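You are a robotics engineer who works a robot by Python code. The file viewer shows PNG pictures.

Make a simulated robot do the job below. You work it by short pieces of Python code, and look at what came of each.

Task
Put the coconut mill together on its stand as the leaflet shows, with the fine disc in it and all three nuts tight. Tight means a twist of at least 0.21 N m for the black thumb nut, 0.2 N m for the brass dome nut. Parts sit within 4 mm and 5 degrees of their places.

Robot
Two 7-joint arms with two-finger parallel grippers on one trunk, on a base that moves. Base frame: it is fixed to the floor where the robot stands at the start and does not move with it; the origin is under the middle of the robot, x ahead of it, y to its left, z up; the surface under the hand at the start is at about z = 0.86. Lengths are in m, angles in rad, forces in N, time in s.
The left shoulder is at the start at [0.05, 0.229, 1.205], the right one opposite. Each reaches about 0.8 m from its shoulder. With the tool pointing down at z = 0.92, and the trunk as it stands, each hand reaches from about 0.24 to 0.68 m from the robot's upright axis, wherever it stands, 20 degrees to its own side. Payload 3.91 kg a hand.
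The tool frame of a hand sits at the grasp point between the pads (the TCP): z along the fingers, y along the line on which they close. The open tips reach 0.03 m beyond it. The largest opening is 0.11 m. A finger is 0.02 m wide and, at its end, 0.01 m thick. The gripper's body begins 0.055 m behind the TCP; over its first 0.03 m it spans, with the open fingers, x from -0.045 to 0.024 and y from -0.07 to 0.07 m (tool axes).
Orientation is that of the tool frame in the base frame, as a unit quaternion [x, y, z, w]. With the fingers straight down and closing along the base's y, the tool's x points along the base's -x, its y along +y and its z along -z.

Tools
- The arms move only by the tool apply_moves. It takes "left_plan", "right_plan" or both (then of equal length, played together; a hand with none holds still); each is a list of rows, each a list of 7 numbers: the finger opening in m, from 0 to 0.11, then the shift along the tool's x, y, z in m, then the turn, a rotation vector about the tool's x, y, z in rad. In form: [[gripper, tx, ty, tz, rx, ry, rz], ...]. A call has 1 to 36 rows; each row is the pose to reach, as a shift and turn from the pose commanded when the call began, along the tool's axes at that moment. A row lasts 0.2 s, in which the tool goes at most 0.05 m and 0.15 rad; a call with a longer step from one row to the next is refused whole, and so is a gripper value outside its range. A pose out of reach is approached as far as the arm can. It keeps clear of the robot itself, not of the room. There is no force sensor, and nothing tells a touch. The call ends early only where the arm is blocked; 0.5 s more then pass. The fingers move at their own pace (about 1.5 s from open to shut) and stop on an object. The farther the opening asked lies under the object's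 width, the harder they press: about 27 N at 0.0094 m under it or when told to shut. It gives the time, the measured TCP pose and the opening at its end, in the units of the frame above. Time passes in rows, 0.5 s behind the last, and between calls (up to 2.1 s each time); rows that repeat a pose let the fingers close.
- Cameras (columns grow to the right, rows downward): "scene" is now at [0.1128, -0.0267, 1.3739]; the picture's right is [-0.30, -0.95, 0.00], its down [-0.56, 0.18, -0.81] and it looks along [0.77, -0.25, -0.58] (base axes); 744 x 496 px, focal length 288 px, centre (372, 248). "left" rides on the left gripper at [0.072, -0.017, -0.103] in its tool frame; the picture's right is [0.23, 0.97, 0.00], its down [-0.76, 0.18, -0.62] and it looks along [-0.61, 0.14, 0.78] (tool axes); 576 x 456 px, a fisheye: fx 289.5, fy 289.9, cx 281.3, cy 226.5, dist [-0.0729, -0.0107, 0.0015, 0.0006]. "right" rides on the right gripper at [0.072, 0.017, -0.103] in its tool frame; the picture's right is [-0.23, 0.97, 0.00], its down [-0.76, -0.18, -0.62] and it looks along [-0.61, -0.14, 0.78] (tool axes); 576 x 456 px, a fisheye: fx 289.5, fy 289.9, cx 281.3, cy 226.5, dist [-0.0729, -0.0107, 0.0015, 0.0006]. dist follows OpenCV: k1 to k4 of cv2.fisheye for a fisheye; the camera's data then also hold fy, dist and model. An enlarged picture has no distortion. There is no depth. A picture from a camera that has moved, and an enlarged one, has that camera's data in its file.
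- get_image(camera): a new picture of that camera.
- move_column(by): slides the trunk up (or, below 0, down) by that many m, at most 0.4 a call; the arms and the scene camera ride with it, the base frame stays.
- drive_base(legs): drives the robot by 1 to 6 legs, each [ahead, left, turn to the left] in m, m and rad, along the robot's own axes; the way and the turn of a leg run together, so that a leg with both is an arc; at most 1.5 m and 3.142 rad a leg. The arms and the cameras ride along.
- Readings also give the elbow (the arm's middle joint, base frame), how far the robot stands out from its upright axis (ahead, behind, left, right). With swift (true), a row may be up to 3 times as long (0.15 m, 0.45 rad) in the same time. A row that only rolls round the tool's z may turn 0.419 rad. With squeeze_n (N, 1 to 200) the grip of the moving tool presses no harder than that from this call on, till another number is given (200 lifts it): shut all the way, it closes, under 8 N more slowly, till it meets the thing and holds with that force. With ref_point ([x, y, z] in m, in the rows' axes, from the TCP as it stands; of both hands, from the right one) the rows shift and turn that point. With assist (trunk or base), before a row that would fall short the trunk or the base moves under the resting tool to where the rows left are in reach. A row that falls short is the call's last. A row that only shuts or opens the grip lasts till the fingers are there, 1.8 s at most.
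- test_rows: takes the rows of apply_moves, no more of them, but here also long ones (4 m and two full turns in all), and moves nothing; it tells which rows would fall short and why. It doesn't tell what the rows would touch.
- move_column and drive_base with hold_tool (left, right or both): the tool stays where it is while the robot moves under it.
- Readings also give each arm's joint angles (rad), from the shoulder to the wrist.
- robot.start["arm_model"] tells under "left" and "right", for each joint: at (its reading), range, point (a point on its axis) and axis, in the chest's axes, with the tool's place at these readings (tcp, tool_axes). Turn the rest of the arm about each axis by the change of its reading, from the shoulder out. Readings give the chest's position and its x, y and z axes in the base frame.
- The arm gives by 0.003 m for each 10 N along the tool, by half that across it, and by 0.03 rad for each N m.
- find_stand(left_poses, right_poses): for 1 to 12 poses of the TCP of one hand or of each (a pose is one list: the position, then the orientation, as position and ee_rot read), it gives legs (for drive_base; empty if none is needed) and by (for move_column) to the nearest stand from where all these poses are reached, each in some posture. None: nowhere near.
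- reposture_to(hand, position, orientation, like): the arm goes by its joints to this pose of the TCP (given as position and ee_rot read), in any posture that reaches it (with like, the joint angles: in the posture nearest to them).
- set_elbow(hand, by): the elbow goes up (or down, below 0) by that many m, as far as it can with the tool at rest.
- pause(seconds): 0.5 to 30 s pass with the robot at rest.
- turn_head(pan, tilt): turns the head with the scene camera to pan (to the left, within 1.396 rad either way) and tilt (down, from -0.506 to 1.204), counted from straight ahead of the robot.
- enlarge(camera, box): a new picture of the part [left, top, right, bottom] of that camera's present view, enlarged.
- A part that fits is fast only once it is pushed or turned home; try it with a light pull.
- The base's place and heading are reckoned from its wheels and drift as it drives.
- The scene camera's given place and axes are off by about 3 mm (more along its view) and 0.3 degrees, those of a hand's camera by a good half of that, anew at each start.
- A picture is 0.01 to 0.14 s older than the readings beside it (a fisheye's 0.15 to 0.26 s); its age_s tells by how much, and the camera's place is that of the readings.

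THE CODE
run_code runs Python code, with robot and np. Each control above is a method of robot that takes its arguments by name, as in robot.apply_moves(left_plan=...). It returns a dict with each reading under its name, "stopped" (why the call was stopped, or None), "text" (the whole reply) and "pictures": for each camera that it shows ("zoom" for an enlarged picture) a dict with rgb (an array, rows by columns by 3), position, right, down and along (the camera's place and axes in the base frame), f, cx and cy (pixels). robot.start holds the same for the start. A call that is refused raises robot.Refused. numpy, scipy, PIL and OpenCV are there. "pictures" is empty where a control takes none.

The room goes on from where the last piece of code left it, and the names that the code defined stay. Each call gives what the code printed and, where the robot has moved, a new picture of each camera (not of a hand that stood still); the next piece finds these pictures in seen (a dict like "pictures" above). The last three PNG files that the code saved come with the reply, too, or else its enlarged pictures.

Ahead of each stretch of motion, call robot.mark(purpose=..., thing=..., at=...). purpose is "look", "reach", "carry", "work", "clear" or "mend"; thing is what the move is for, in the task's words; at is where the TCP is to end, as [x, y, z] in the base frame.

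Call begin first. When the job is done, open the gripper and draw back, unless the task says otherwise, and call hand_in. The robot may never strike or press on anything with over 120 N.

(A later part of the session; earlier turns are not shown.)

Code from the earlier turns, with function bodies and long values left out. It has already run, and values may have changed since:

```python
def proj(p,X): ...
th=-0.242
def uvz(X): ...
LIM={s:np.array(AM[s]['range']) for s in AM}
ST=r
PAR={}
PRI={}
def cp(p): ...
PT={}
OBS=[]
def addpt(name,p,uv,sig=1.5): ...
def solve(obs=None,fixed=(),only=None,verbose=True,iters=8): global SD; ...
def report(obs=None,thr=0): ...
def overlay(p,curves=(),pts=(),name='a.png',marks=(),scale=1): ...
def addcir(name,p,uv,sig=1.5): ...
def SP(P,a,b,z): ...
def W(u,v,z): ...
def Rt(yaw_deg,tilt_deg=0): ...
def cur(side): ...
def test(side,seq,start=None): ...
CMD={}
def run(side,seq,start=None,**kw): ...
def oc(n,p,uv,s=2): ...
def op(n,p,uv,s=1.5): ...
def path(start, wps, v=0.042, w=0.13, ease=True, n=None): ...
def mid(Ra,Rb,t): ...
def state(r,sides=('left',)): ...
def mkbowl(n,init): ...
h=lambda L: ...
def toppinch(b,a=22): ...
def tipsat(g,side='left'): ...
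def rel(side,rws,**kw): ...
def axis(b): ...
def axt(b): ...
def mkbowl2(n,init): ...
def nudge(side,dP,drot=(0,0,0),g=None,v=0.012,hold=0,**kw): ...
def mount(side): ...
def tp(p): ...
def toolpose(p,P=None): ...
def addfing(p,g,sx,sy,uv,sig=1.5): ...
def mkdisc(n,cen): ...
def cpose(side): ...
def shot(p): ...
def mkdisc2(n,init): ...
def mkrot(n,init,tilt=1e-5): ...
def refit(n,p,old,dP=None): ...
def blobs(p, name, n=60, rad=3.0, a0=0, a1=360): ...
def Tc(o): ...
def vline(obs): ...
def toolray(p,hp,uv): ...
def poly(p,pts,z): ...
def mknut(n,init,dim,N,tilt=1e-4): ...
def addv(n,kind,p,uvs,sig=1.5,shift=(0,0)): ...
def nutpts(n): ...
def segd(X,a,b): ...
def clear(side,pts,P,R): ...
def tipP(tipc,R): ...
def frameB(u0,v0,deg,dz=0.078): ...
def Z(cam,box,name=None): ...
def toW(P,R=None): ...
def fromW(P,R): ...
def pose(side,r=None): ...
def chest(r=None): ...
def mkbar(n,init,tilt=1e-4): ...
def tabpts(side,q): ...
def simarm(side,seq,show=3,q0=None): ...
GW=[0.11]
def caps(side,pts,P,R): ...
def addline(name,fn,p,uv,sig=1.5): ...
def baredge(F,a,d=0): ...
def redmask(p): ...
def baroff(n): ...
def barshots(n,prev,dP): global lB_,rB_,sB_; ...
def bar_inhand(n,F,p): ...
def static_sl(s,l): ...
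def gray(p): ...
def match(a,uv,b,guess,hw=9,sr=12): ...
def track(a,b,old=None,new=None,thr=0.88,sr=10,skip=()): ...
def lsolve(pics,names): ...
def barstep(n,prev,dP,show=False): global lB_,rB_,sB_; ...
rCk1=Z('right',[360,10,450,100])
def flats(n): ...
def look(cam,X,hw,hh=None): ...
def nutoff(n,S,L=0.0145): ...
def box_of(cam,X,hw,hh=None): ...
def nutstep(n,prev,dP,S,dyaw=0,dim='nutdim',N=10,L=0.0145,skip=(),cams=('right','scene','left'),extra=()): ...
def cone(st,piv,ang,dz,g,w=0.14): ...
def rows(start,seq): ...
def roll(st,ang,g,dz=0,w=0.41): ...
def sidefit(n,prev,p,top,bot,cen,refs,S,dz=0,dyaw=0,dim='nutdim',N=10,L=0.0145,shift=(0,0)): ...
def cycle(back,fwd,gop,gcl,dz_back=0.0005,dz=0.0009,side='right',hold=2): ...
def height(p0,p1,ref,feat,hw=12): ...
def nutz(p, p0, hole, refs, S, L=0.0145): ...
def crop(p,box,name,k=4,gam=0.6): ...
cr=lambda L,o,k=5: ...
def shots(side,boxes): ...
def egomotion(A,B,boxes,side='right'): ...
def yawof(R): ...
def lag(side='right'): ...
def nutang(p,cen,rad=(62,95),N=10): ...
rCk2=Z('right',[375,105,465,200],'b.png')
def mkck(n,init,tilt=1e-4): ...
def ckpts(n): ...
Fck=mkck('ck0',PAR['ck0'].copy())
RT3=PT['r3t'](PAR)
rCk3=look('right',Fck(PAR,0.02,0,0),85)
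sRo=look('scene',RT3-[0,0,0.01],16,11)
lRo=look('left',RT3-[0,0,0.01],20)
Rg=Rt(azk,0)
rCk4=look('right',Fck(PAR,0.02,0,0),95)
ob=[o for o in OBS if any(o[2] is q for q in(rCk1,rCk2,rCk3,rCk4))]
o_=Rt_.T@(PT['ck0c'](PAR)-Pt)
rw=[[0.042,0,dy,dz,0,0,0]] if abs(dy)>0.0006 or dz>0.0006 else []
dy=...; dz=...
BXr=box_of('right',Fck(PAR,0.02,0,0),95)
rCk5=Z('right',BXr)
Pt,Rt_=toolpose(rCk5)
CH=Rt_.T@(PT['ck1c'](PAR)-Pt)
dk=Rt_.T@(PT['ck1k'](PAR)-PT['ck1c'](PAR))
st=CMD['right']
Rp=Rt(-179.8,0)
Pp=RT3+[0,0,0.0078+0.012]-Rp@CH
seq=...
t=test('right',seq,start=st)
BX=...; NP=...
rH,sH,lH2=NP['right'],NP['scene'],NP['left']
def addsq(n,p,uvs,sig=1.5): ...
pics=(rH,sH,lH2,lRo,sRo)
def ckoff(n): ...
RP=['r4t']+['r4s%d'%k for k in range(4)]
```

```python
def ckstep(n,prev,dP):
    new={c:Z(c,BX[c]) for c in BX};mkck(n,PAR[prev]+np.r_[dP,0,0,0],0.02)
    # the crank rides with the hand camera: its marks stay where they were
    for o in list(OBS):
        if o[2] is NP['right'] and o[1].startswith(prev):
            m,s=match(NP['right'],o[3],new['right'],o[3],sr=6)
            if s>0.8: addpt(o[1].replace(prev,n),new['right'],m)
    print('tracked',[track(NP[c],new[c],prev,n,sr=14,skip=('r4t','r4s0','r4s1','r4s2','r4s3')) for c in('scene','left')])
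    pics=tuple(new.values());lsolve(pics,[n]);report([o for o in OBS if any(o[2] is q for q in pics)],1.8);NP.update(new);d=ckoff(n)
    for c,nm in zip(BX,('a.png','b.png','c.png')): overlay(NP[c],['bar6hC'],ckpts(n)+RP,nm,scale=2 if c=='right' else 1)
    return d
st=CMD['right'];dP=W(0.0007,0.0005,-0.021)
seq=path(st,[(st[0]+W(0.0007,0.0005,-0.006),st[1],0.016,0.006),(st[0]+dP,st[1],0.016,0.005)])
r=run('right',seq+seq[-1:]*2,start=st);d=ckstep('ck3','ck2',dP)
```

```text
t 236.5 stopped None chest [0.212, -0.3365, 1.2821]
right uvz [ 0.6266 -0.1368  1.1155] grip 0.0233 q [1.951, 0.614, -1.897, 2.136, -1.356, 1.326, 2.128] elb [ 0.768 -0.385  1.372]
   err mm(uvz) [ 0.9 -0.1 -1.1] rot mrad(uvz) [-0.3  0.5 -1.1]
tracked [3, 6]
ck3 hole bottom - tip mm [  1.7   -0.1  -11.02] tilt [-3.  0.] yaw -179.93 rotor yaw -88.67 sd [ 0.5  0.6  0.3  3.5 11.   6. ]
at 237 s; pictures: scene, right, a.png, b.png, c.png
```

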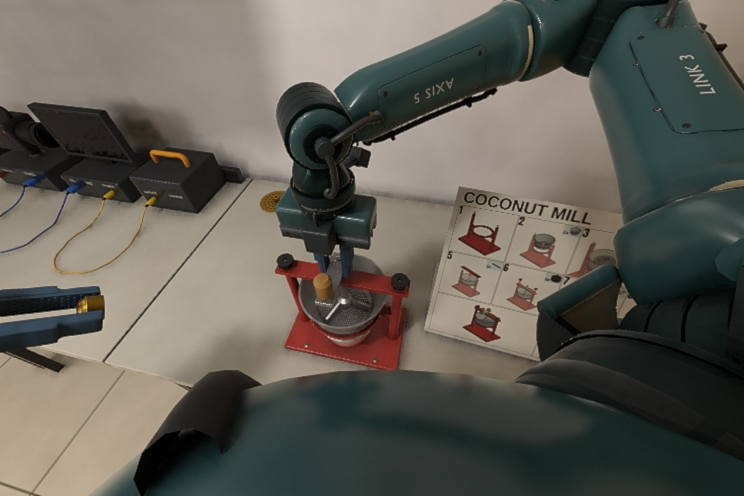

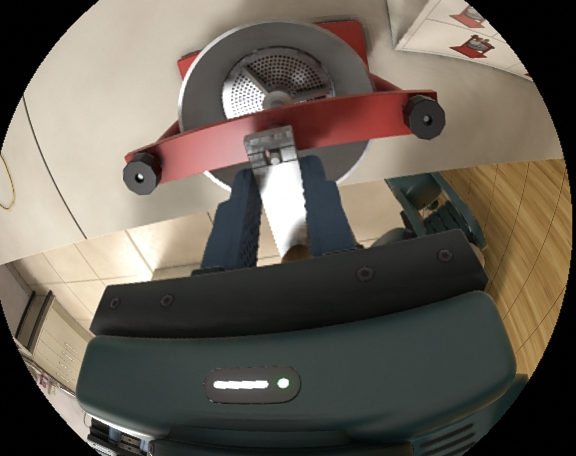

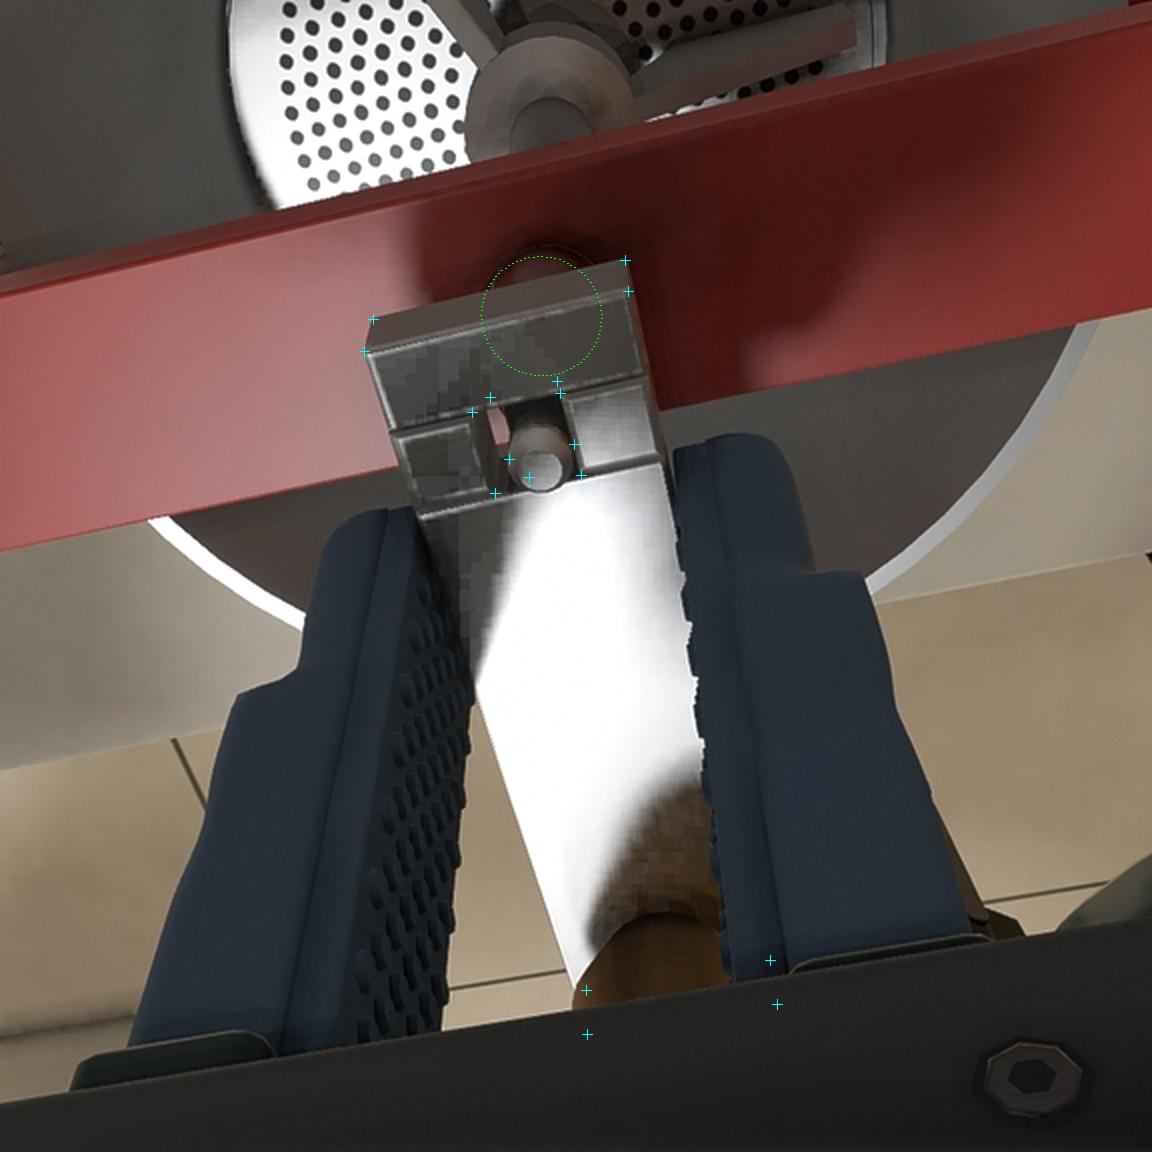

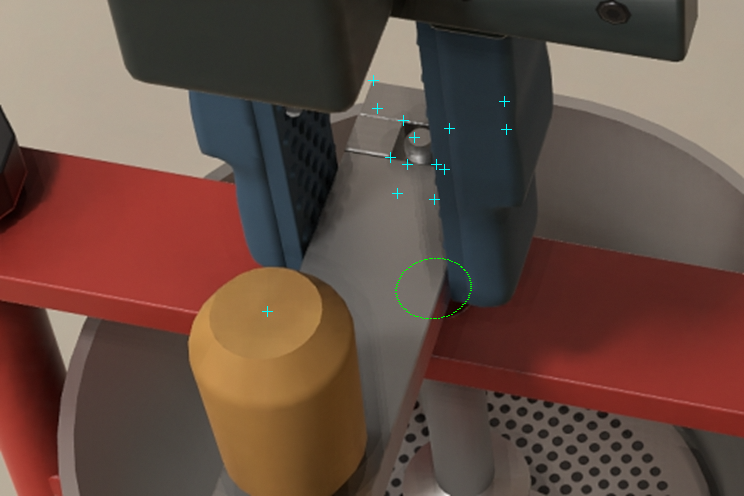

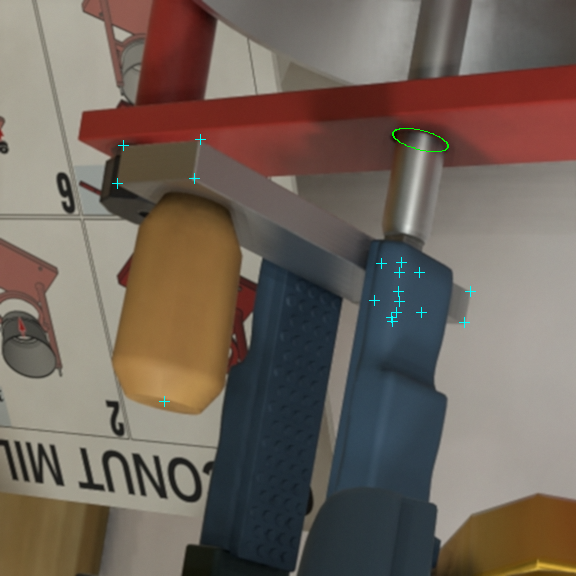

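```python
addpt('r4t',NP['right'],h((542,468)),1);addpt('r4t',NP['scene'],(419,137),1.5);addpt('ck3hsr',NP['scene'],(405,122),2);addpt('ck3her',NP['scene'],(391,158),2)
pics=tuple(NP.values());lsolve(pics,['ck3']);report([o for o in OBS if any(o[2] is q for q in pics)],1.5);d=ckoff('ck3')
sZ=look('scene',PT['r4t'](PAR),12,8);rZ=look('right',PT['r4t'](PAR),24)
overlay(sZ,[],[],'b.png');overlay(rZ,[],[],'a.png')
```

```text
ck3 hole bottom - tip mm [  1.15   0.74 -10.81] tilt [-2. -1.] yaw -179.92 rotor yaw -88.67 sd [0.2 0.2 0.2 3.3 9.8 5.4]
at 237 s; pictures: b.png, a.png
```

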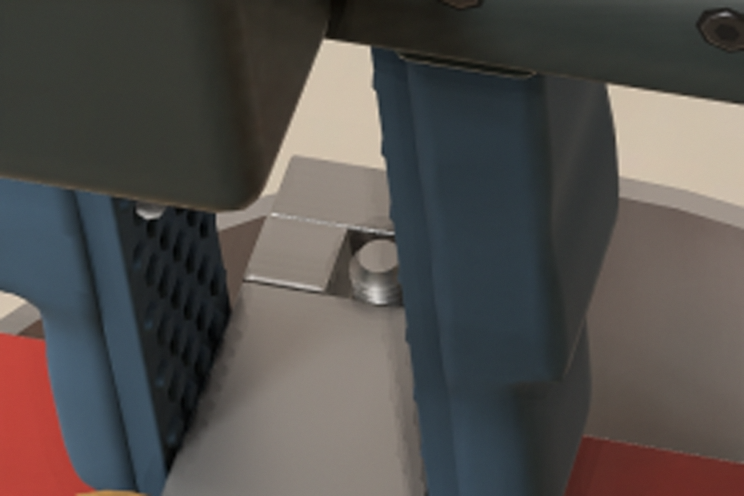

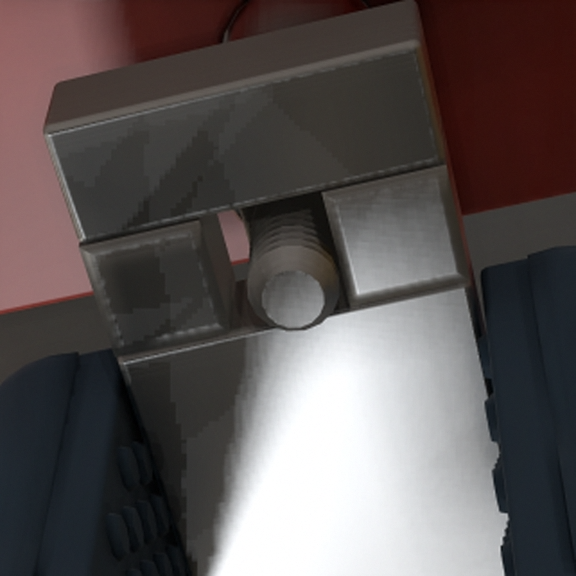

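```python
st=CMD['right'];l_=W(-0.001,-0.0007,0)
seq=[(st[0]+l_+[0,0,-z],st[1],0.016) for z in(0,0.0005,0.0015,0.003,0.004,0.004,0.004)]
r=run('right',seq,start=st);d=ckstep('ck4','ck3',l_+[0,0,-0.004])
```

```text
t 238.0 stopped None chest [0.2119, -0.3366, 1.2821]
right uvz [ 0.6259 -0.1378  1.1109] grip 0.0233 q [1.943, 0.613, -1.902, 2.14, -1.368, 1.319, 2.135] elb [ 0.767 -0.383  1.374]
   err mm(uvz) [ 1.2 -0.3 -1.7] rot mrad(uvz) [-1.9  3.  -2. ]
tracked [3, 6]
ck4 hole bottom - tip mm [  0.56  -0.12 -14.9 ] tilt [-3.  1.] yaw -180.0 rotor yaw -88.67 sd [ 0.5  0.6  0.3  3.6 10.9  6.2]
at 238 s; pictures: scene, right, a.png, b.png, c.png
```

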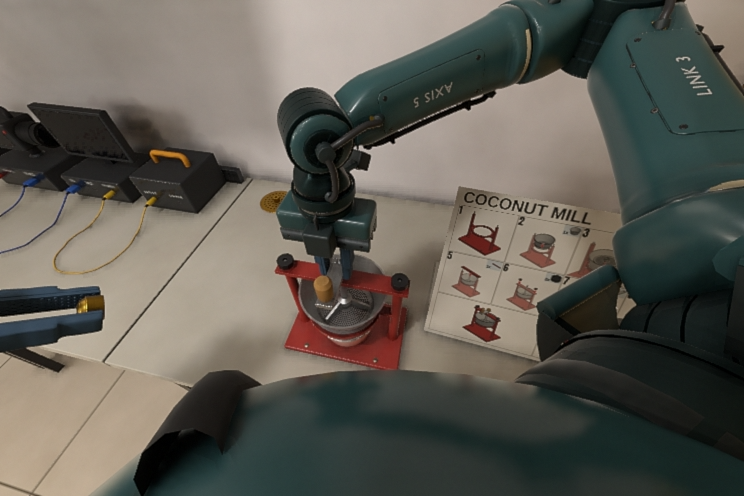

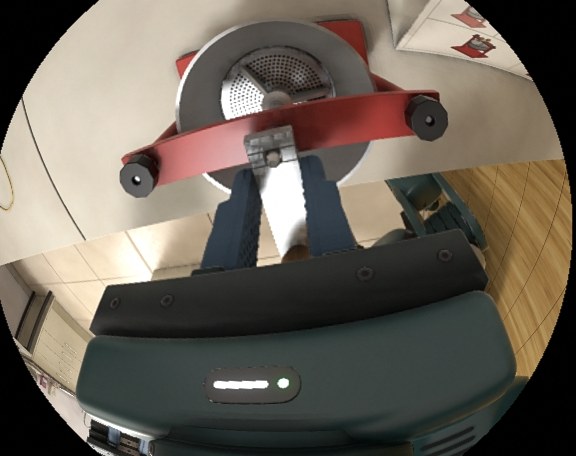

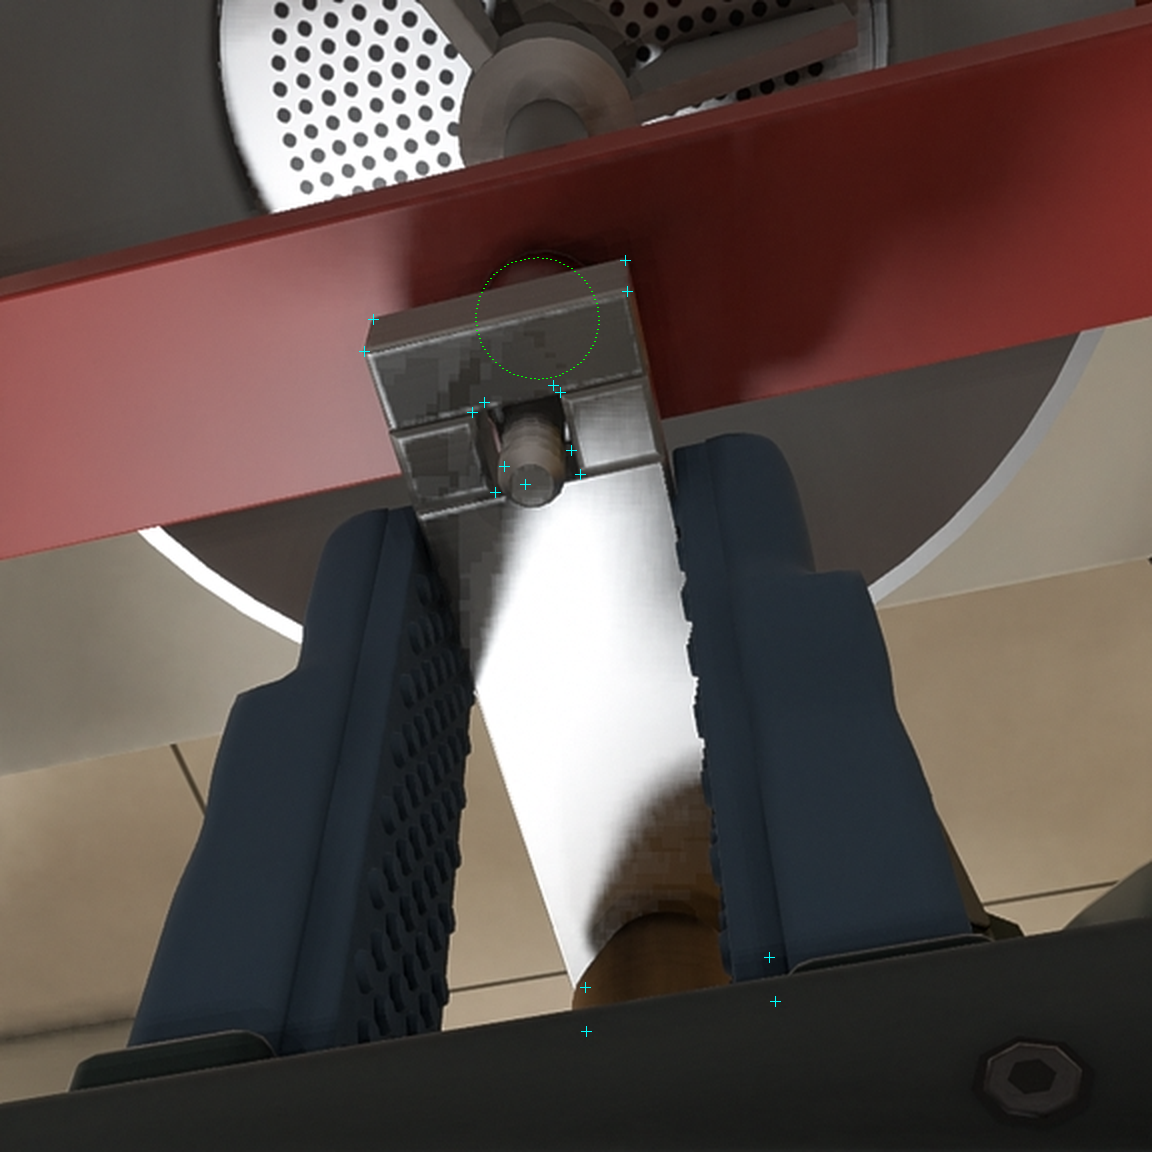

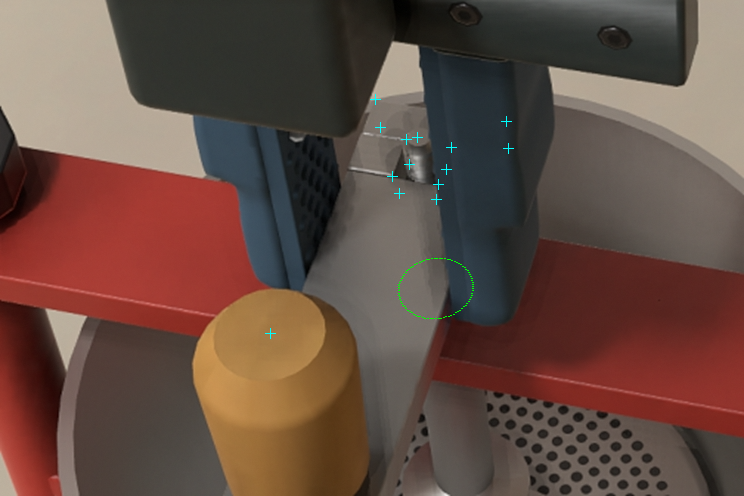

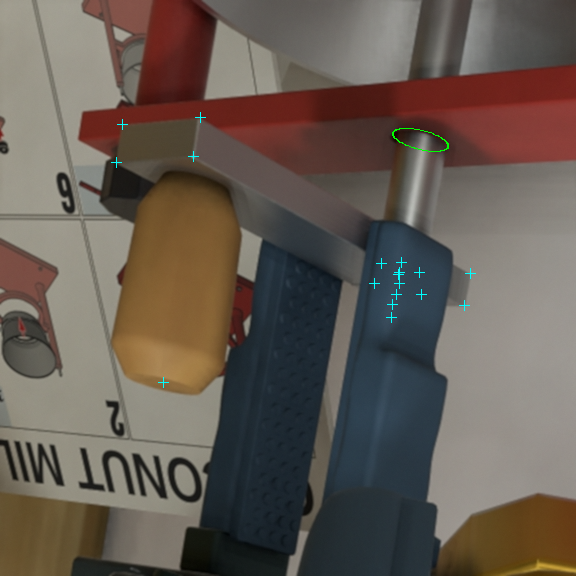

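```python
dP=W(0,0,-0.0068)
r=nudge('right',dP,v=0.002,hold=2);d=ckstep('ck5','ck4',dP+[0,0,0.0012])
```

```text
t 239.5 stopped None chest [0.2118, -0.3366, 1.2822]
right uvz [ 0.6255 -0.1384  1.1073] grip 0.0233 q [1.937, 0.611, -1.909, 2.147, -1.386, 1.312, 2.145] elb [ 0.77  -0.38   1.365]
   err mm(uvz) [ 0.7 -0.9  1.5] rot mrad(uvz) [ 0.1 -3.9 -2.9]
tracked [1, 6]
ck5 hole bottom - tip mm [  0.56  -1.34 -19.2 ] tilt [-8.  7.] yaw -180.02 rotor yaw -88.67 sd [ 0.5  0.7  0.4  5.3 14.6  6.2]
at 240 s; pictures: scene, right, a.png, b.png, c.png
```

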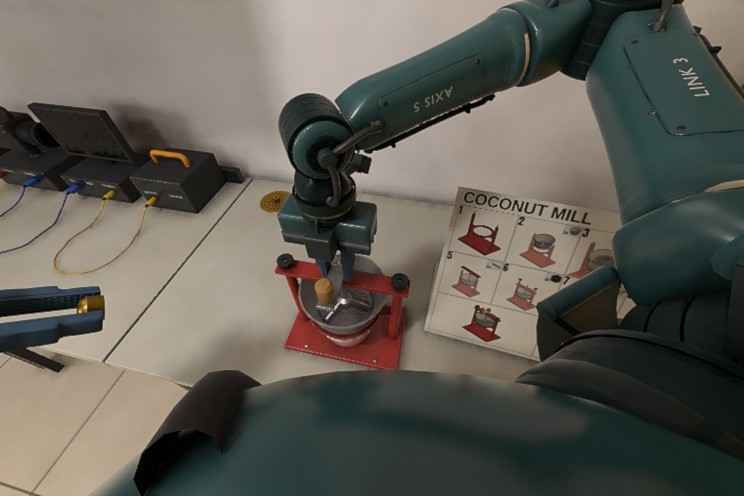

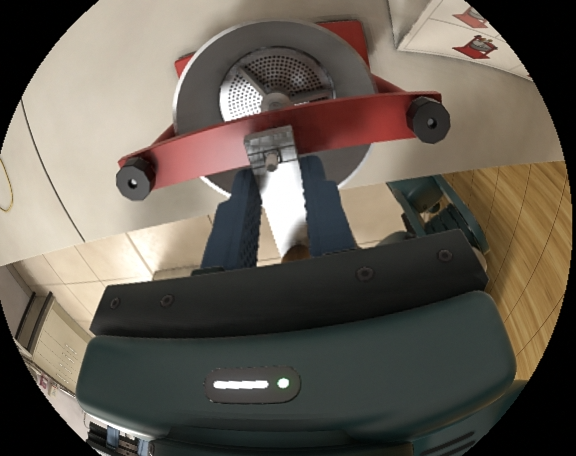

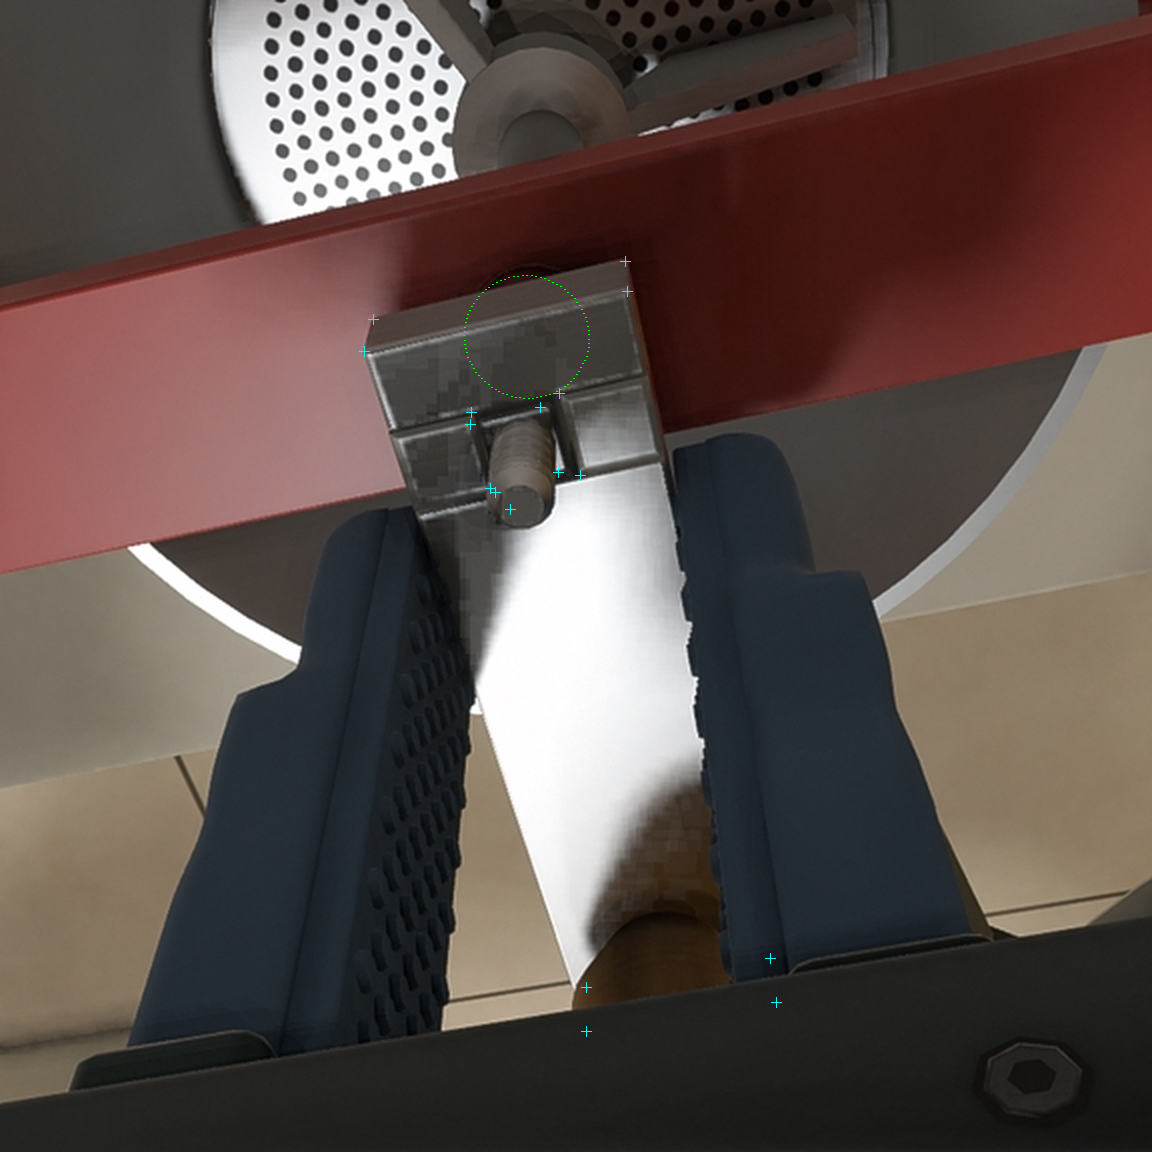

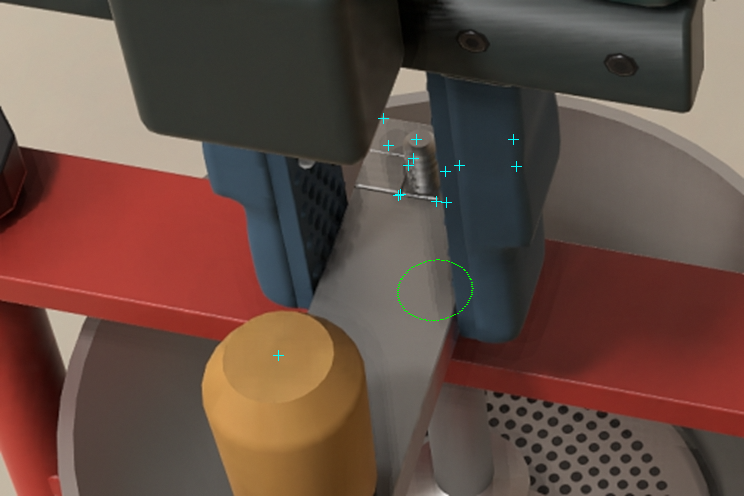

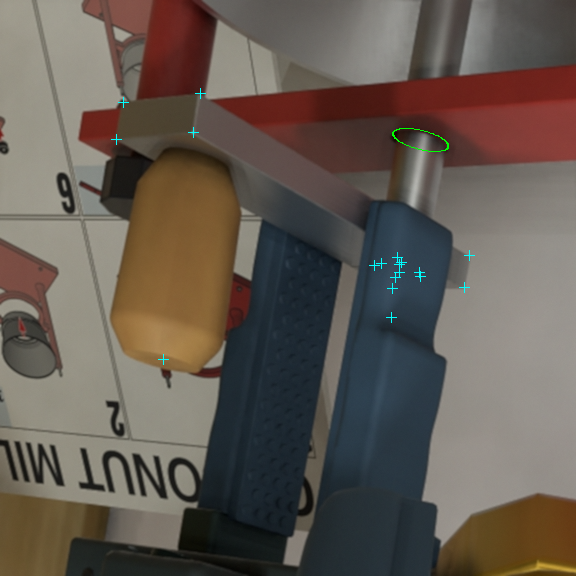

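```python
PL,RL,_=cur('left');print(uvz(PL),'z',uvz(RL[:,2]).round(3),'y',uvz(RL[:,1]).round(3),ST['left_joint angles'],LIM['left'].round(2).tolist())
RT4=PT['r4t'](PAR);DH=np.array([0,0,0.0319]);KN=RT4+W(-0.066,0,0);KN[2]=1.101
GW[0]=0.024
for yv,yk,tk in[(-40,-40,78),(-40,-55,78),(-40,-25,78)]:
    Rv=Rt(yv,0);Pv=RT4+[0,0,0.012]-Rv@DH
    s1=path((PL,RL,0.018),[(Pv+W(-0.05,0.05,0.04),mid(RL,Rv,0.8),0.018),(Pv,Rv,0.018,0.025)])
    print('--',yv,yk,tk);q=simarm('left',s1,show=3)
    Rk=Rt(yk,tk);Pk=KN-Rk[:,2]*0.021
    s2=path((Pv-[0,0,0.019],Rv,0.042),[(Pv+[0,0,0.03],mid(Rv,Rk,0.1),0.042),(Pk-Rk[:,2]*0.04+[0,0,0.035],mid(Rv,Rk,0.8),0.042),(Pk-Rk[:,2]*0.025,Rk,0.042),(Pk,Rk,0.042,0.015)])
    q=simarm('left',s2,show=3,q0=q)
```

```text
[0.4508 0.0677 1.1932] z [ 0.623 -0.567 -0.539] y [0.674 0.739 0.002] [1.768, 1.44, -1.721, 2.288, 2.311, -0.801, -0.862] [[-1.15, 2.97], [-0.4, 2.57], [-2.57, 2.57], [0.03, 2.51], [-2.86, 2.86], [-2.01, 2.01], [-3.0, 3.0]]
-- -40 -40 78
0 [0.463 0.054 1.193] [ 1.8   1.37 -1.72  2.31  2.21 -0.79 -0.72] elb [0.05 0.21 1.3 ] f-1 0.46 f1 0.197 0.598 
3 [ 0.53  -0.021  1.189] [ 1.98  0.81 -1.78  2.24  1.87 -0.88 -0.03] elb [0.21 0.23 1.37] f-1 0.369 f1 0.127 0.534 
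6 [ 0.586 -0.081  1.179] [ 2.06  0.3  -1.79  1.93  1.96 -1.12  0.15] elb [0.34 0.16 1.42] f-1 0.295 f-1 0.086 0.459 
9 [ 0.63  -0.126  1.152] [ 2.02 -0.02 -1.83  1.63  2.02 -1.25  0.15] elb [0.42 0.09 1.41] f-1 0.23 f-1 0.03 0.403 
11 [ 0.642 -0.137  1.138] [ 2.   -0.11 -1.85  1.53  2.02 -1.29  0.13] elb [0.43 0.07 1.4 ] f-1 0.211 f-1 0.017 0.388 
0 [ 0.642 -0.137  1.146] [ 2.   -0.07 -1.83  1.57  2.01 -1.25  0.15] elb [0.43 0.08 1.41] f-1 0.213 f-1 0.023 0.392 
3 [ 0.616 -0.128  1.166] [ 2.02  0.22 -1.81  1.94  1.82 -0.89  0.29] elb [0.36 0.14 1.41] f-1 0.237 f1 0.043 0.441 
6 [ 0.552 -0.106  1.158] [ 1.96  0.6  -1.92  2.36  1.27 -0.51  0.59] elb [0.27 0.21 1.38] f-1 0.286 f1 0.076 0.511 
9 [ 0.532 -0.101  1.134] [ 1.44  0.87 -1.79  2.45  0.54 -0.32  0.78] elb [0.2  0.24 1.25] f-1 0.291 f1 0.082 0.527 
12 [ 0.556 -0.121  1.106] [ 1.06  0.79 -1.61  2.33  0.25 -0.24  0.81] elb [0.21 0.22 1.17] f-1 0.251 f1 0.047 0.503 
13 [ 0.56  -0.124  1.105] [ 1.05  0.77 -1.6   2.32  0.25 -0.25  0.81] elb [0.21 0.22 1.16] f-1 0.247 f1 0.042 0.499 
-- -40 -55 78
0 [0.463 0.054 1.193] [ 1.8   1.37 -1.72  2.31  2.21 -0.79 -0.72] elb [0.05 0.21 1.3 ] f-1 0.46 f1 0.197 0.598 
3 [ 0.53  -0.021  1.189] [ 1.98  0.81 -1.78  2.24  1.87 -0.88 -0.03] elb [0.21 0.23 1.37] f-1 0.369 f1 0.127 0.534 
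6 [ 0.586 -0.081  1.179] [ 2.06  0.3  -1.79  1.93  1.96 -1.12  0.15] elb [0.34 0.16 1.42] f-1 0.295 f-1 0.086 0.459 
9 [ 0.63  -0.126  1.152] [ 2.02 -0.02 -1.83  1.63  2.02 -1.25  0.15] elb [0.42 0.09 1.41] f-1 0.23 f-1 0.03 0.403 
11 [ 0.642 -0.137  1.138] [ 2.   -0.11 -1.85  1.53  2.02 -1.29  0.13] elb [0.43 0.07 1.4 ] f-1 0.211 f-1 0.017 0.388 
0 [ 0.642 -0.137  1.144] [ 2.   -0.08 -1.83  1.57  2.01 -1.25  0.13] elb [0.43 0.08 1.4 ] f-1 0.212 f-1 0.021 0.391 
3 [ 0.623 -0.128  1.167] [ 1.97  0.21 -1.77  1.85  1.91 -0.96  0.13] elb [0.37 0.14 1.4 ] f-1 0.235 f1 0.042 0.426 
6 [ 0.57  -0.102  1.16 ] [ 1.84  0.59 -1.79  2.19  1.73 -0.63  0.05] elb [0.28 0.21 1.35] f1 0.278 f1 0.065 0.491 
9 [ 0.541 -0.088  1.147] [ 1.53  0.85 -1.73  2.29  1.85 -0.38 -0.44] elb [0.21 0.24 1.27] f1 0.297 f1 0.083 0.519 
12 [ 0.555 -0.108  1.107] [ 1.05  0.8  -1.49  2.17  2.12 -0.33 -1.05] elb [0.2  0.22 1.17] f1 0.258 f1 0.05 0.504 
14 [ 0.564 -0.12   1.105] [ 1.08  0.75 -1.54  2.15  2.08 -0.28 -1.  ] elb [0.22 0.22 1.17] f1 0.244 f1 0.038 0.496 
-- -40 -25 78
0 [0.463 0.054 1.193] [ 1.8   1.37 -1.72  2.31  2.21 -0.79 -0.72] elb [0.05 0.21 1.3 ] f-1 0.46 f1 0.197 0.598 
3 [ 0.53  -0.021  1.189] [ 1.98  0.81 -1.78  2.24  1.87 -0.88 -0.03] elb [0.21 0.23 1.37] f-1 0.369 f1 0.127 0.534 
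6 [ 0.586 -0.081  1.179] [ 2.06  0.3  -1.79  1.93  1.96 -1.12  0.15] elb [0.34 0.16 1.42] f-1 0.295 f-1 0.086 0.459 
9 [ 0.63  -0.126  1.152] [ 2.02 -0.02 -1.83  1.63  2.02 -1.25  0.15] elb [0.42 0.09 1.41] f-1 0.23 f-1 0.03 0.403 
11 [ 0.642 -0.137  1.138] [ 2.   -0.11 -1.85  1.53  2.02 -1.29  0.13] elb [0.43 0.07 1.4 ] f-1 0.211 f-1 0.017 0.388 
0 [ 0.642 -0.137  1.144] [ 2.01 -0.08 -1.84  1.57  2.01 -1.24  0.16] elb [0.43 0.07 1.41] f-1 0.212 f-1 0.021 0.392 
3 [ 0.619 -0.132  1.167] [ 2.07  0.17 -1.83  1.93  1.79 -0.9   0.41] elb [0.37 0.13 1.43] f-1 0.231 f1 0.043 0.442 
6 [ 0.556 -0.119  1.16 ] [ 2.08  0.45 -1.95  2.39  1.07 -0.63  1.03] elb [0.3  0.18 1.42] f-1 0.275 f1 0.073 0.509 
7 [ 0.537 -0.115  1.157] [ 1.99  0.55 -1.96  2.49  0.77 -0.66  1.2 ] elb [0.28 0.2  1.39] f-1 0.285 f1 0.084 0.523 ERR 0.003
8 [ 0.525 -0.113  1.153] [ 1.93  0.6  -2.03  2.49  0.5  -0.59  1.35] elb [0.27 0.21 1.37] f-1 0.281 f1 0.078 0.516 ERR 0.023
9 [ 0.522 -0.112  1.147] [ 1.69  0.69 -1.95  2.49  0.27 -0.61  1.33] elb [0.26 0.23 1.31] f-1 0.276 f1 0.072 0.512 ERR 0.031
10 [ 0.526 -0.114  1.129] [ 1.28  0.77 -1.76  2.49  0.04 -0.64  1.2 ] elb [0.23 0.23 1.21] f-1 0.267 f1 0.067 0.515 ERR 0.023
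11 [ 0.534 -0.118  1.112] [ 0.99  0.79 -1.66  2.49 -0.21 -0.64  1.2 ] elb [0.2  0.21 1.15] f-1 0.264 f1 0.07 0.523 ERR 0.005
12 [ 0.544 -0.122  1.107] [ 0.97  0.75 -1.65  2.47 -0.24 -0.65  1.21] elb [0.21 0.21 1.15] f-1 0.255 f1 0.062 0.516 
14 [ 0.557 -0.129  1.105] [ 0.98  0.69 -1.65  2.43 -0.22 -0.67  1.21] elb [0.23 0.2  1.14] f-1 0.242 f1 0.047 0.503
at 240 s; pictures: none, as the robot has not moved
```

```python
st=CMD['right'];Pw=W(0.84,-0.145,1.16);Rw=Rt(-90,0);P1=st[0]+[0,0,0.0015]
seq=[(P1,st[1],0.016),(P1,st[1],0.040)]+path((P1,st[1],0.04),[(P1+[0,0,0.04],st[1],0.04,0.025),(W(0.70,-0.14,1.165),Rt(-150,0),0.04),(Pw,Rw,0.04)],w=0.14)
GW[0]=0.04;simarm('right',seq,show=3);t=test('right',seq,start=st)
if 'every row' in t['text']:
    robot.mark(purpose='clear',thing='crank',at=list(map(float,fromW(Pw,Rw)[0])))
    r=run('right',seq+seq[-1:],start=st)
    sC=Z('scene',box_of('scene',RT4+W(-0.03,0,0),45,30));lC=Z('left',box_of('left',RT4+W(-0.03,0,-0.005),45));rC=look('right',RT4+W(-0.02,0,-0.01),40)
    for p,nm in((rC,'a.png'),(sC,'b.png'),(lC,'c.png')): overlay(p,['bar6hC'],ckpts('ck5')+RP[:1],nm,scale=2)
```

```text
0 [ 0.625 -0.137  1.107] [ 1.94  0.61 -1.91  2.15 -1.38  1.31  2.14] elb [ 0.77 -0.39  1.37] cam 0.185 f1 0.014 0.273 
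3 [ 0.625 -0.137  1.145] [ 2.    0.62 -1.85  2.13 -1.28  1.38  2.11] elb [ 0.76 -0.4   1.39] cam 0.205 f1 0.031 0.278 
6 [ 0.675 -0.139  1.163] [ 1.99  0.71 -1.81  2.02 -1.27  1.47  1.56] elb [ 0.77 -0.42  1.38] f1 0.178 f-1 0.046 0.274 
9 [ 0.735 -0.141  1.165] [ 1.94  0.77 -1.8   1.87 -1.31  1.52  0.97] elb [ 0.77 -0.44  1.36] f1 0.15 f-1 0.078 0.264 
12 [ 0.789 -0.143  1.164] [ 1.9   0.78 -1.79  1.71 -1.34  1.56  0.4 ] elb [ 0.77 -0.44  1.35] f1 0.144 f-1 0.119 0.225 
15 [ 0.835 -0.145  1.161] [ 1.86  0.78 -1.78  1.55 -1.37  1.58 -0.1 ] elb [ 0.77 -0.44  1.35] f-1 0.154 f-1 0.14 0.175 
16 [ 0.84  -0.145  1.16 ] [ 1.86  0.77 -1.78  1.53 -1.37  1.58 -0.15] elb [ 0.77 -0.44  1.34] f-1 0.152 f-1 0.142 0.17 
17 rows: every row is in reach
t 243.4 stopped None chest [0.2112, -0.336, 1.2844]
right uvz [ 0.84   -0.1461  1.1569] grip 0.0407 q [1.841, 0.78, -1.772, 1.532, -1.382, 1.569, -0.154] elb [ 0.776 -0.425  1.344]
   err mm(uvz) [ 0.  -1.1 -3.1] rot mrad(uvz) [ 1.  -3.2  0.4]
at 243 s; pictures: scene, right, a.png, b.png, c.png
```

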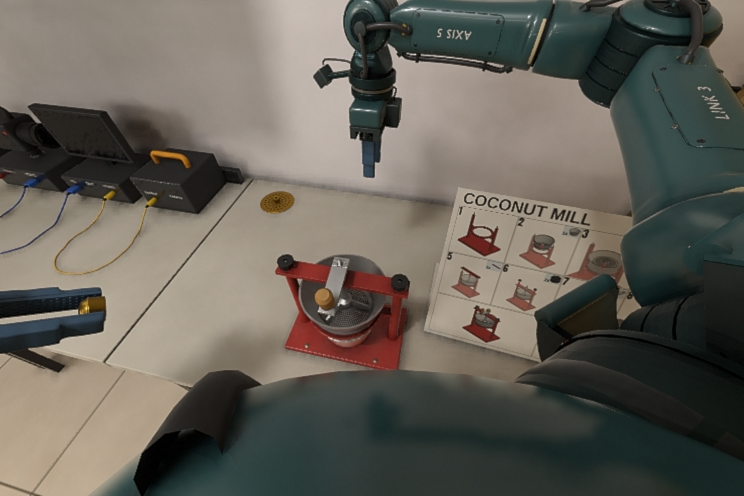

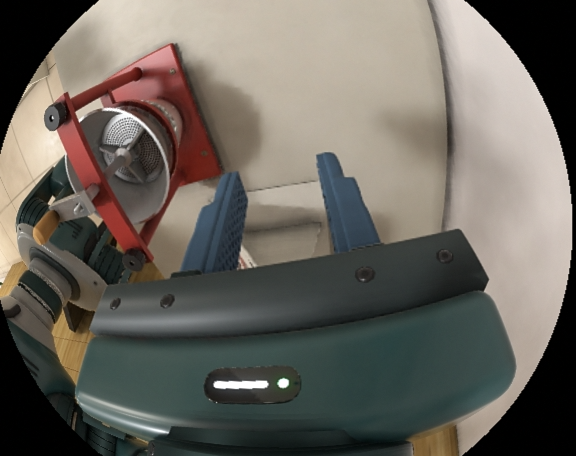

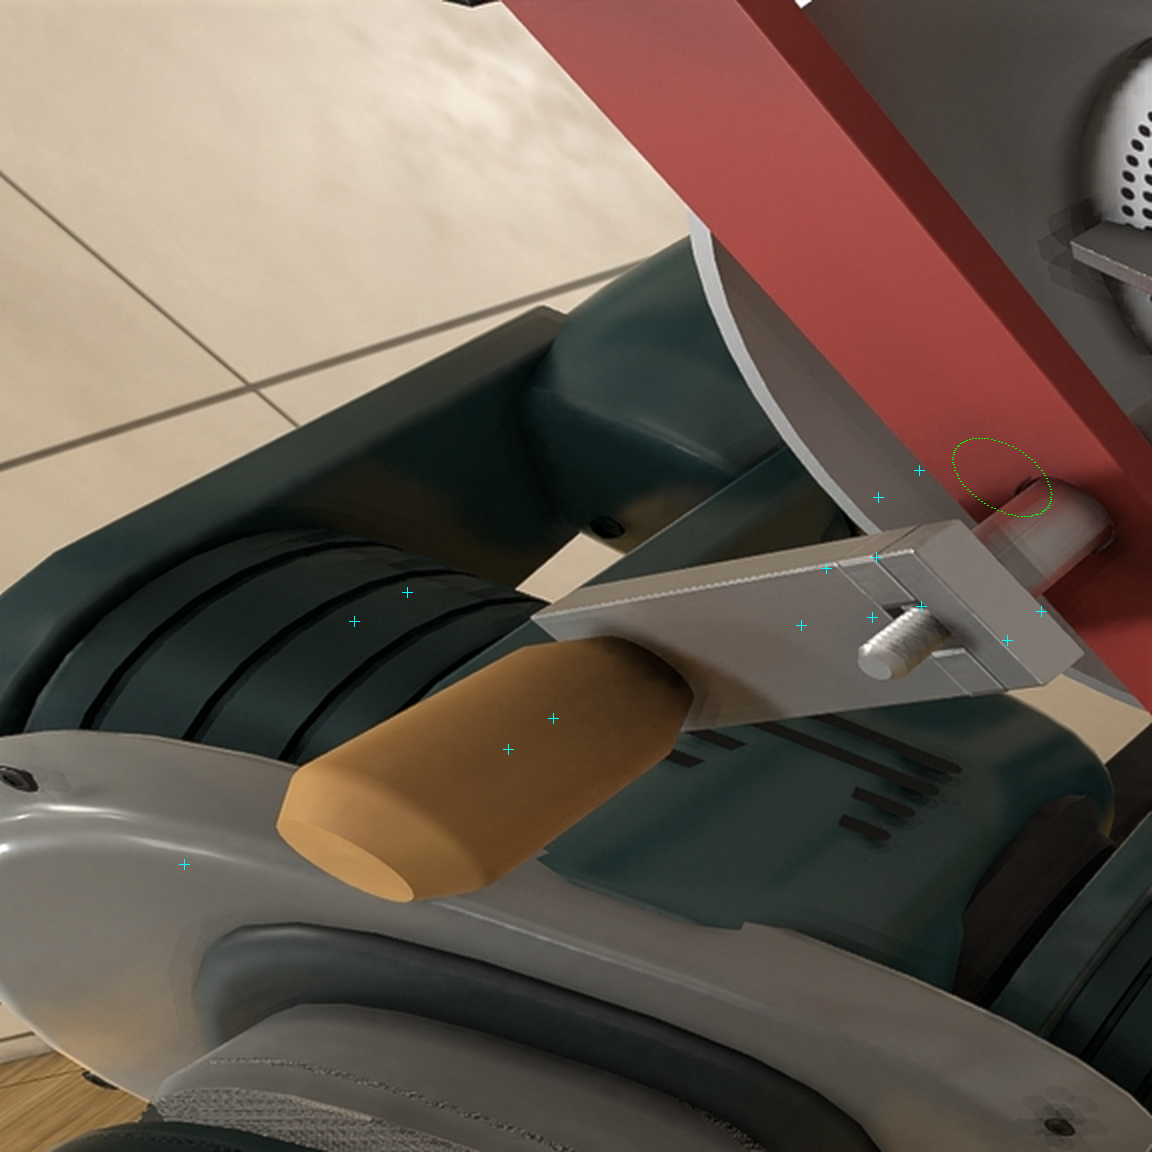

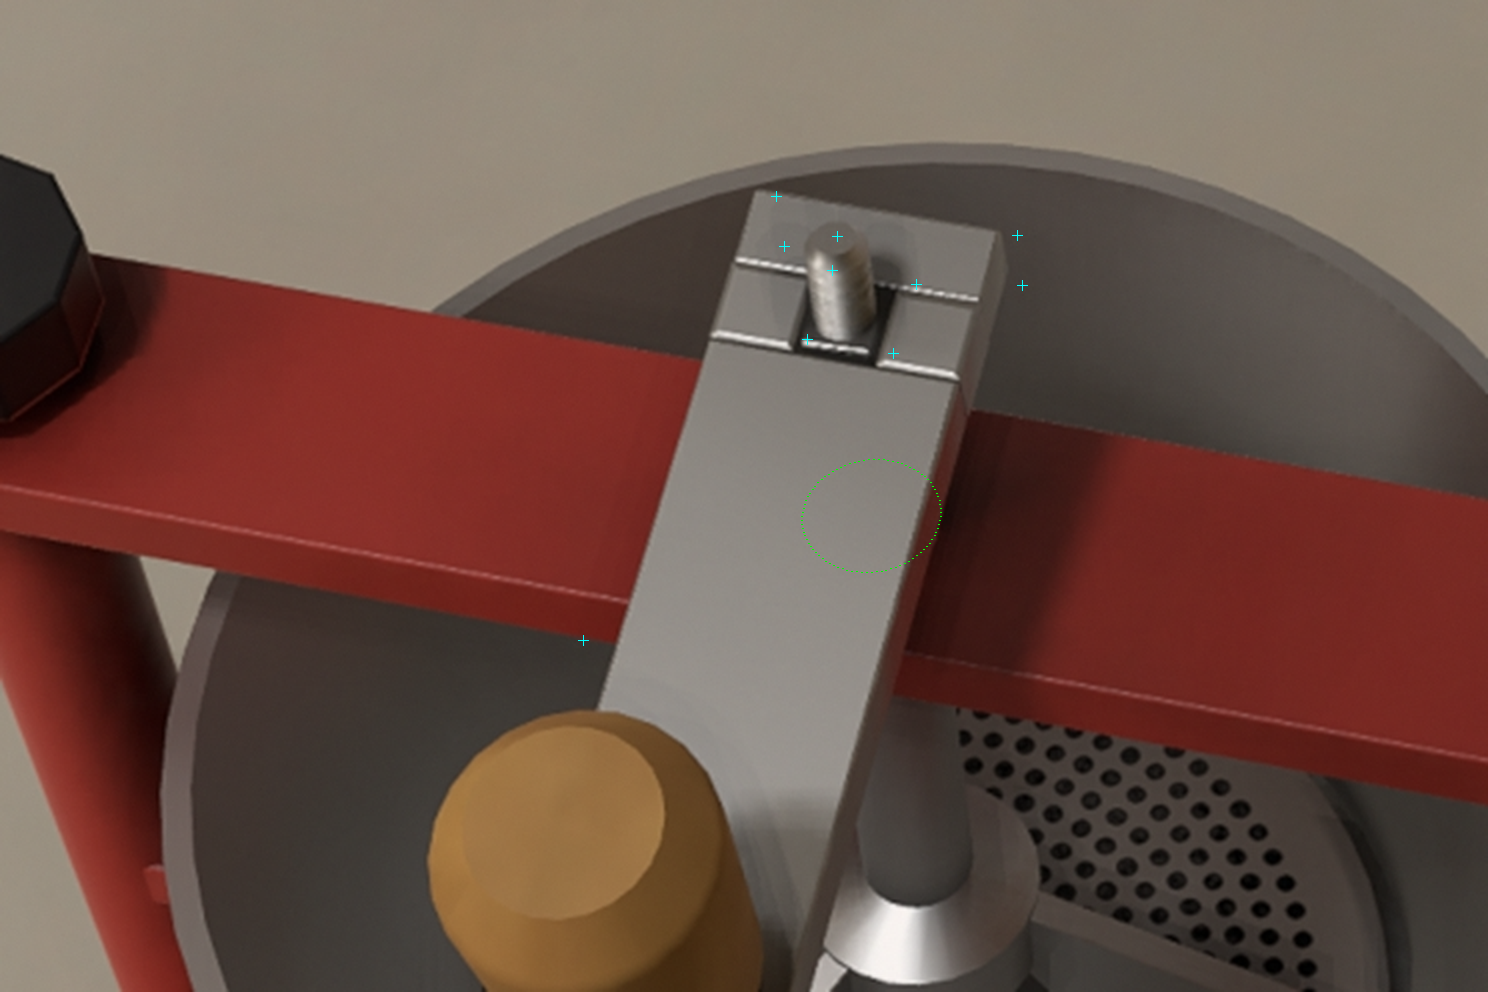

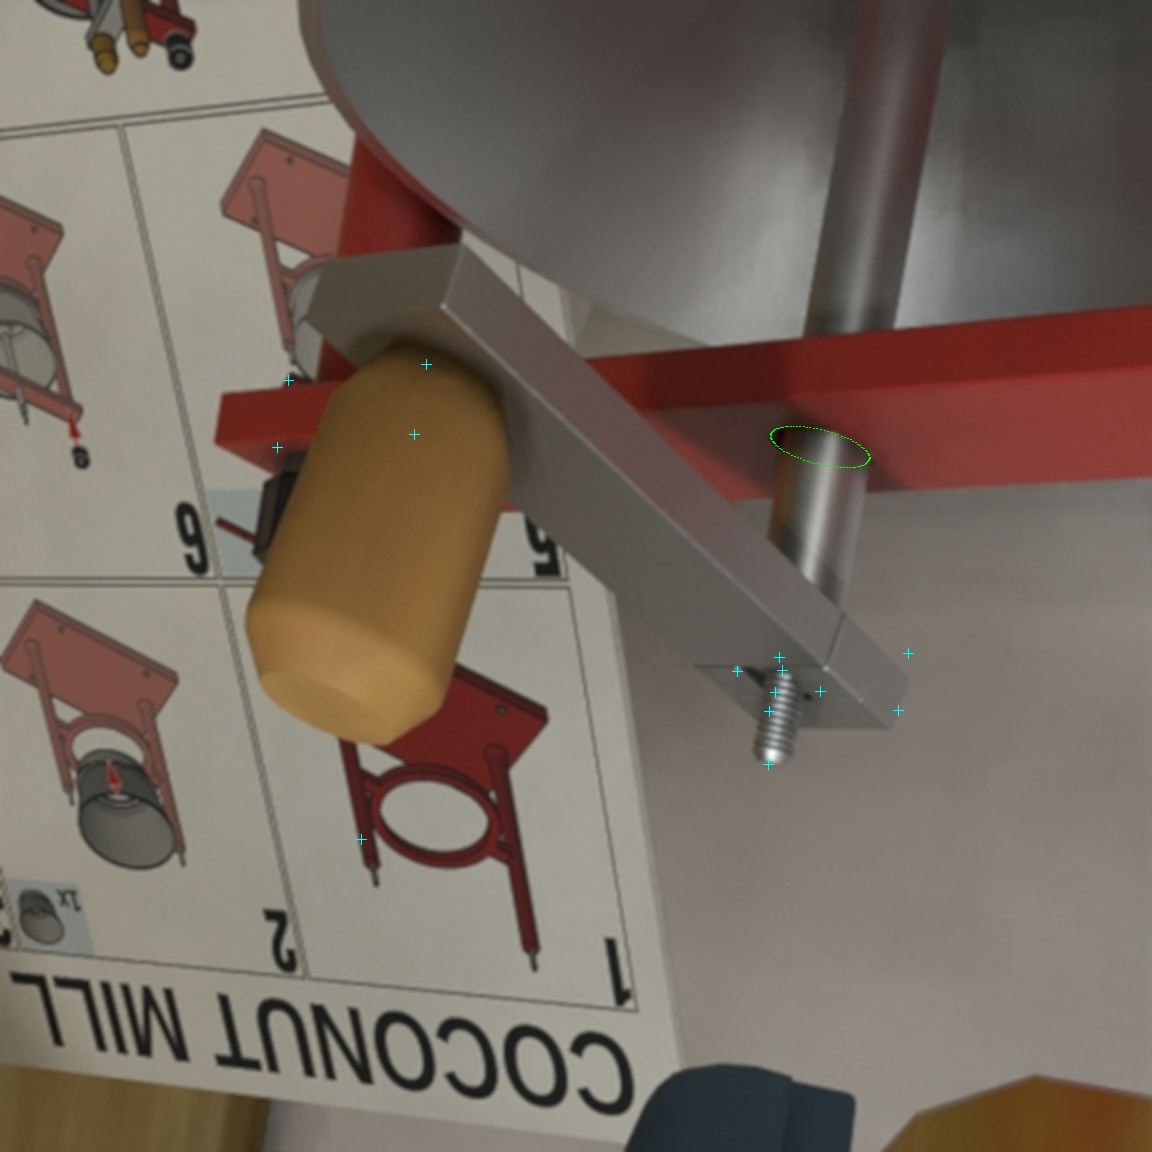

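```python
mkck('ck6',PAR['ck5']+[0,0,0.001,-0.2,0.05,0],1.0);mkrot('r5',PAR['r4'].copy(),0.01);PRI['r5'][1][:3]=0.001;PRI['r5'][1][5]=0.01
for k,uv in dict(el=(306,315),elb=(325,264),er=(444,305),erb=(462,243),sr=(891,728),srb=(908,679),k=(329,709)).items(): addpt('ck6'+k,lC,h(uv))
addpt('r5t',lC,h((772,765)));addpt('bar6FR',lC,h((215,442)));addpt('bar6FRb',lC,h((224,395)))
for k,uv in dict(sr=(755,191),sl=(999,232),her=(793,349),hel=(878,364),hsl=(896,290),k=(562,822)).items(): addpt('ck6'+k,sC,h(uv))
addpt('r5t',sC,h((837,240)))
lsolve((lC,sC),['ck6','r5']);report([o for o in OBS if o[2] is lC or o[2] is sC],1.5);ckoff('ck6');print(uvz(PT['r5t'](PAR)),uvz(PT['ck6k'](PAR)),np.degrees(np.arccos(axt(PAR['ck6'])[2])))
print('short end top over level seat mm',[(PT['ck6'+k](PAR)[2]-PT['ck5c'](PAR)[2])*1000 for k in('sl','sr','c')])
print(PAR['domedim'],[k for k in PT if k.startswith('dm0')][:4])
lD=Z('left',[200,100,360,260],'a.png')
```

```text
p ck6el left 1428 n 2 rms px 2.46 [-1.   3.3]
ck6 hole bottom - tip mm [  0.19  -0.52 -17.72] tilt [-202.   -2.] yaw -180.21 rotor yaw -88.67 sd [0.5 0.7 0.4 3.2 8.  3.7]
[ 0.6415 -0.1374  1.0945] [ 0.5672 -0.1379  1.1119] 11.665637463203057
short end top over level seat mm [np.float64(3.6747299759254393), np.float64(3.719793203288413), np.float64(1.3253767967553731)]
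[0.0124 0.0125] ['dm0c', 'dm0cb', 'dm0t0', 'dm0b0']
at 243 s; pictures: a.png
```

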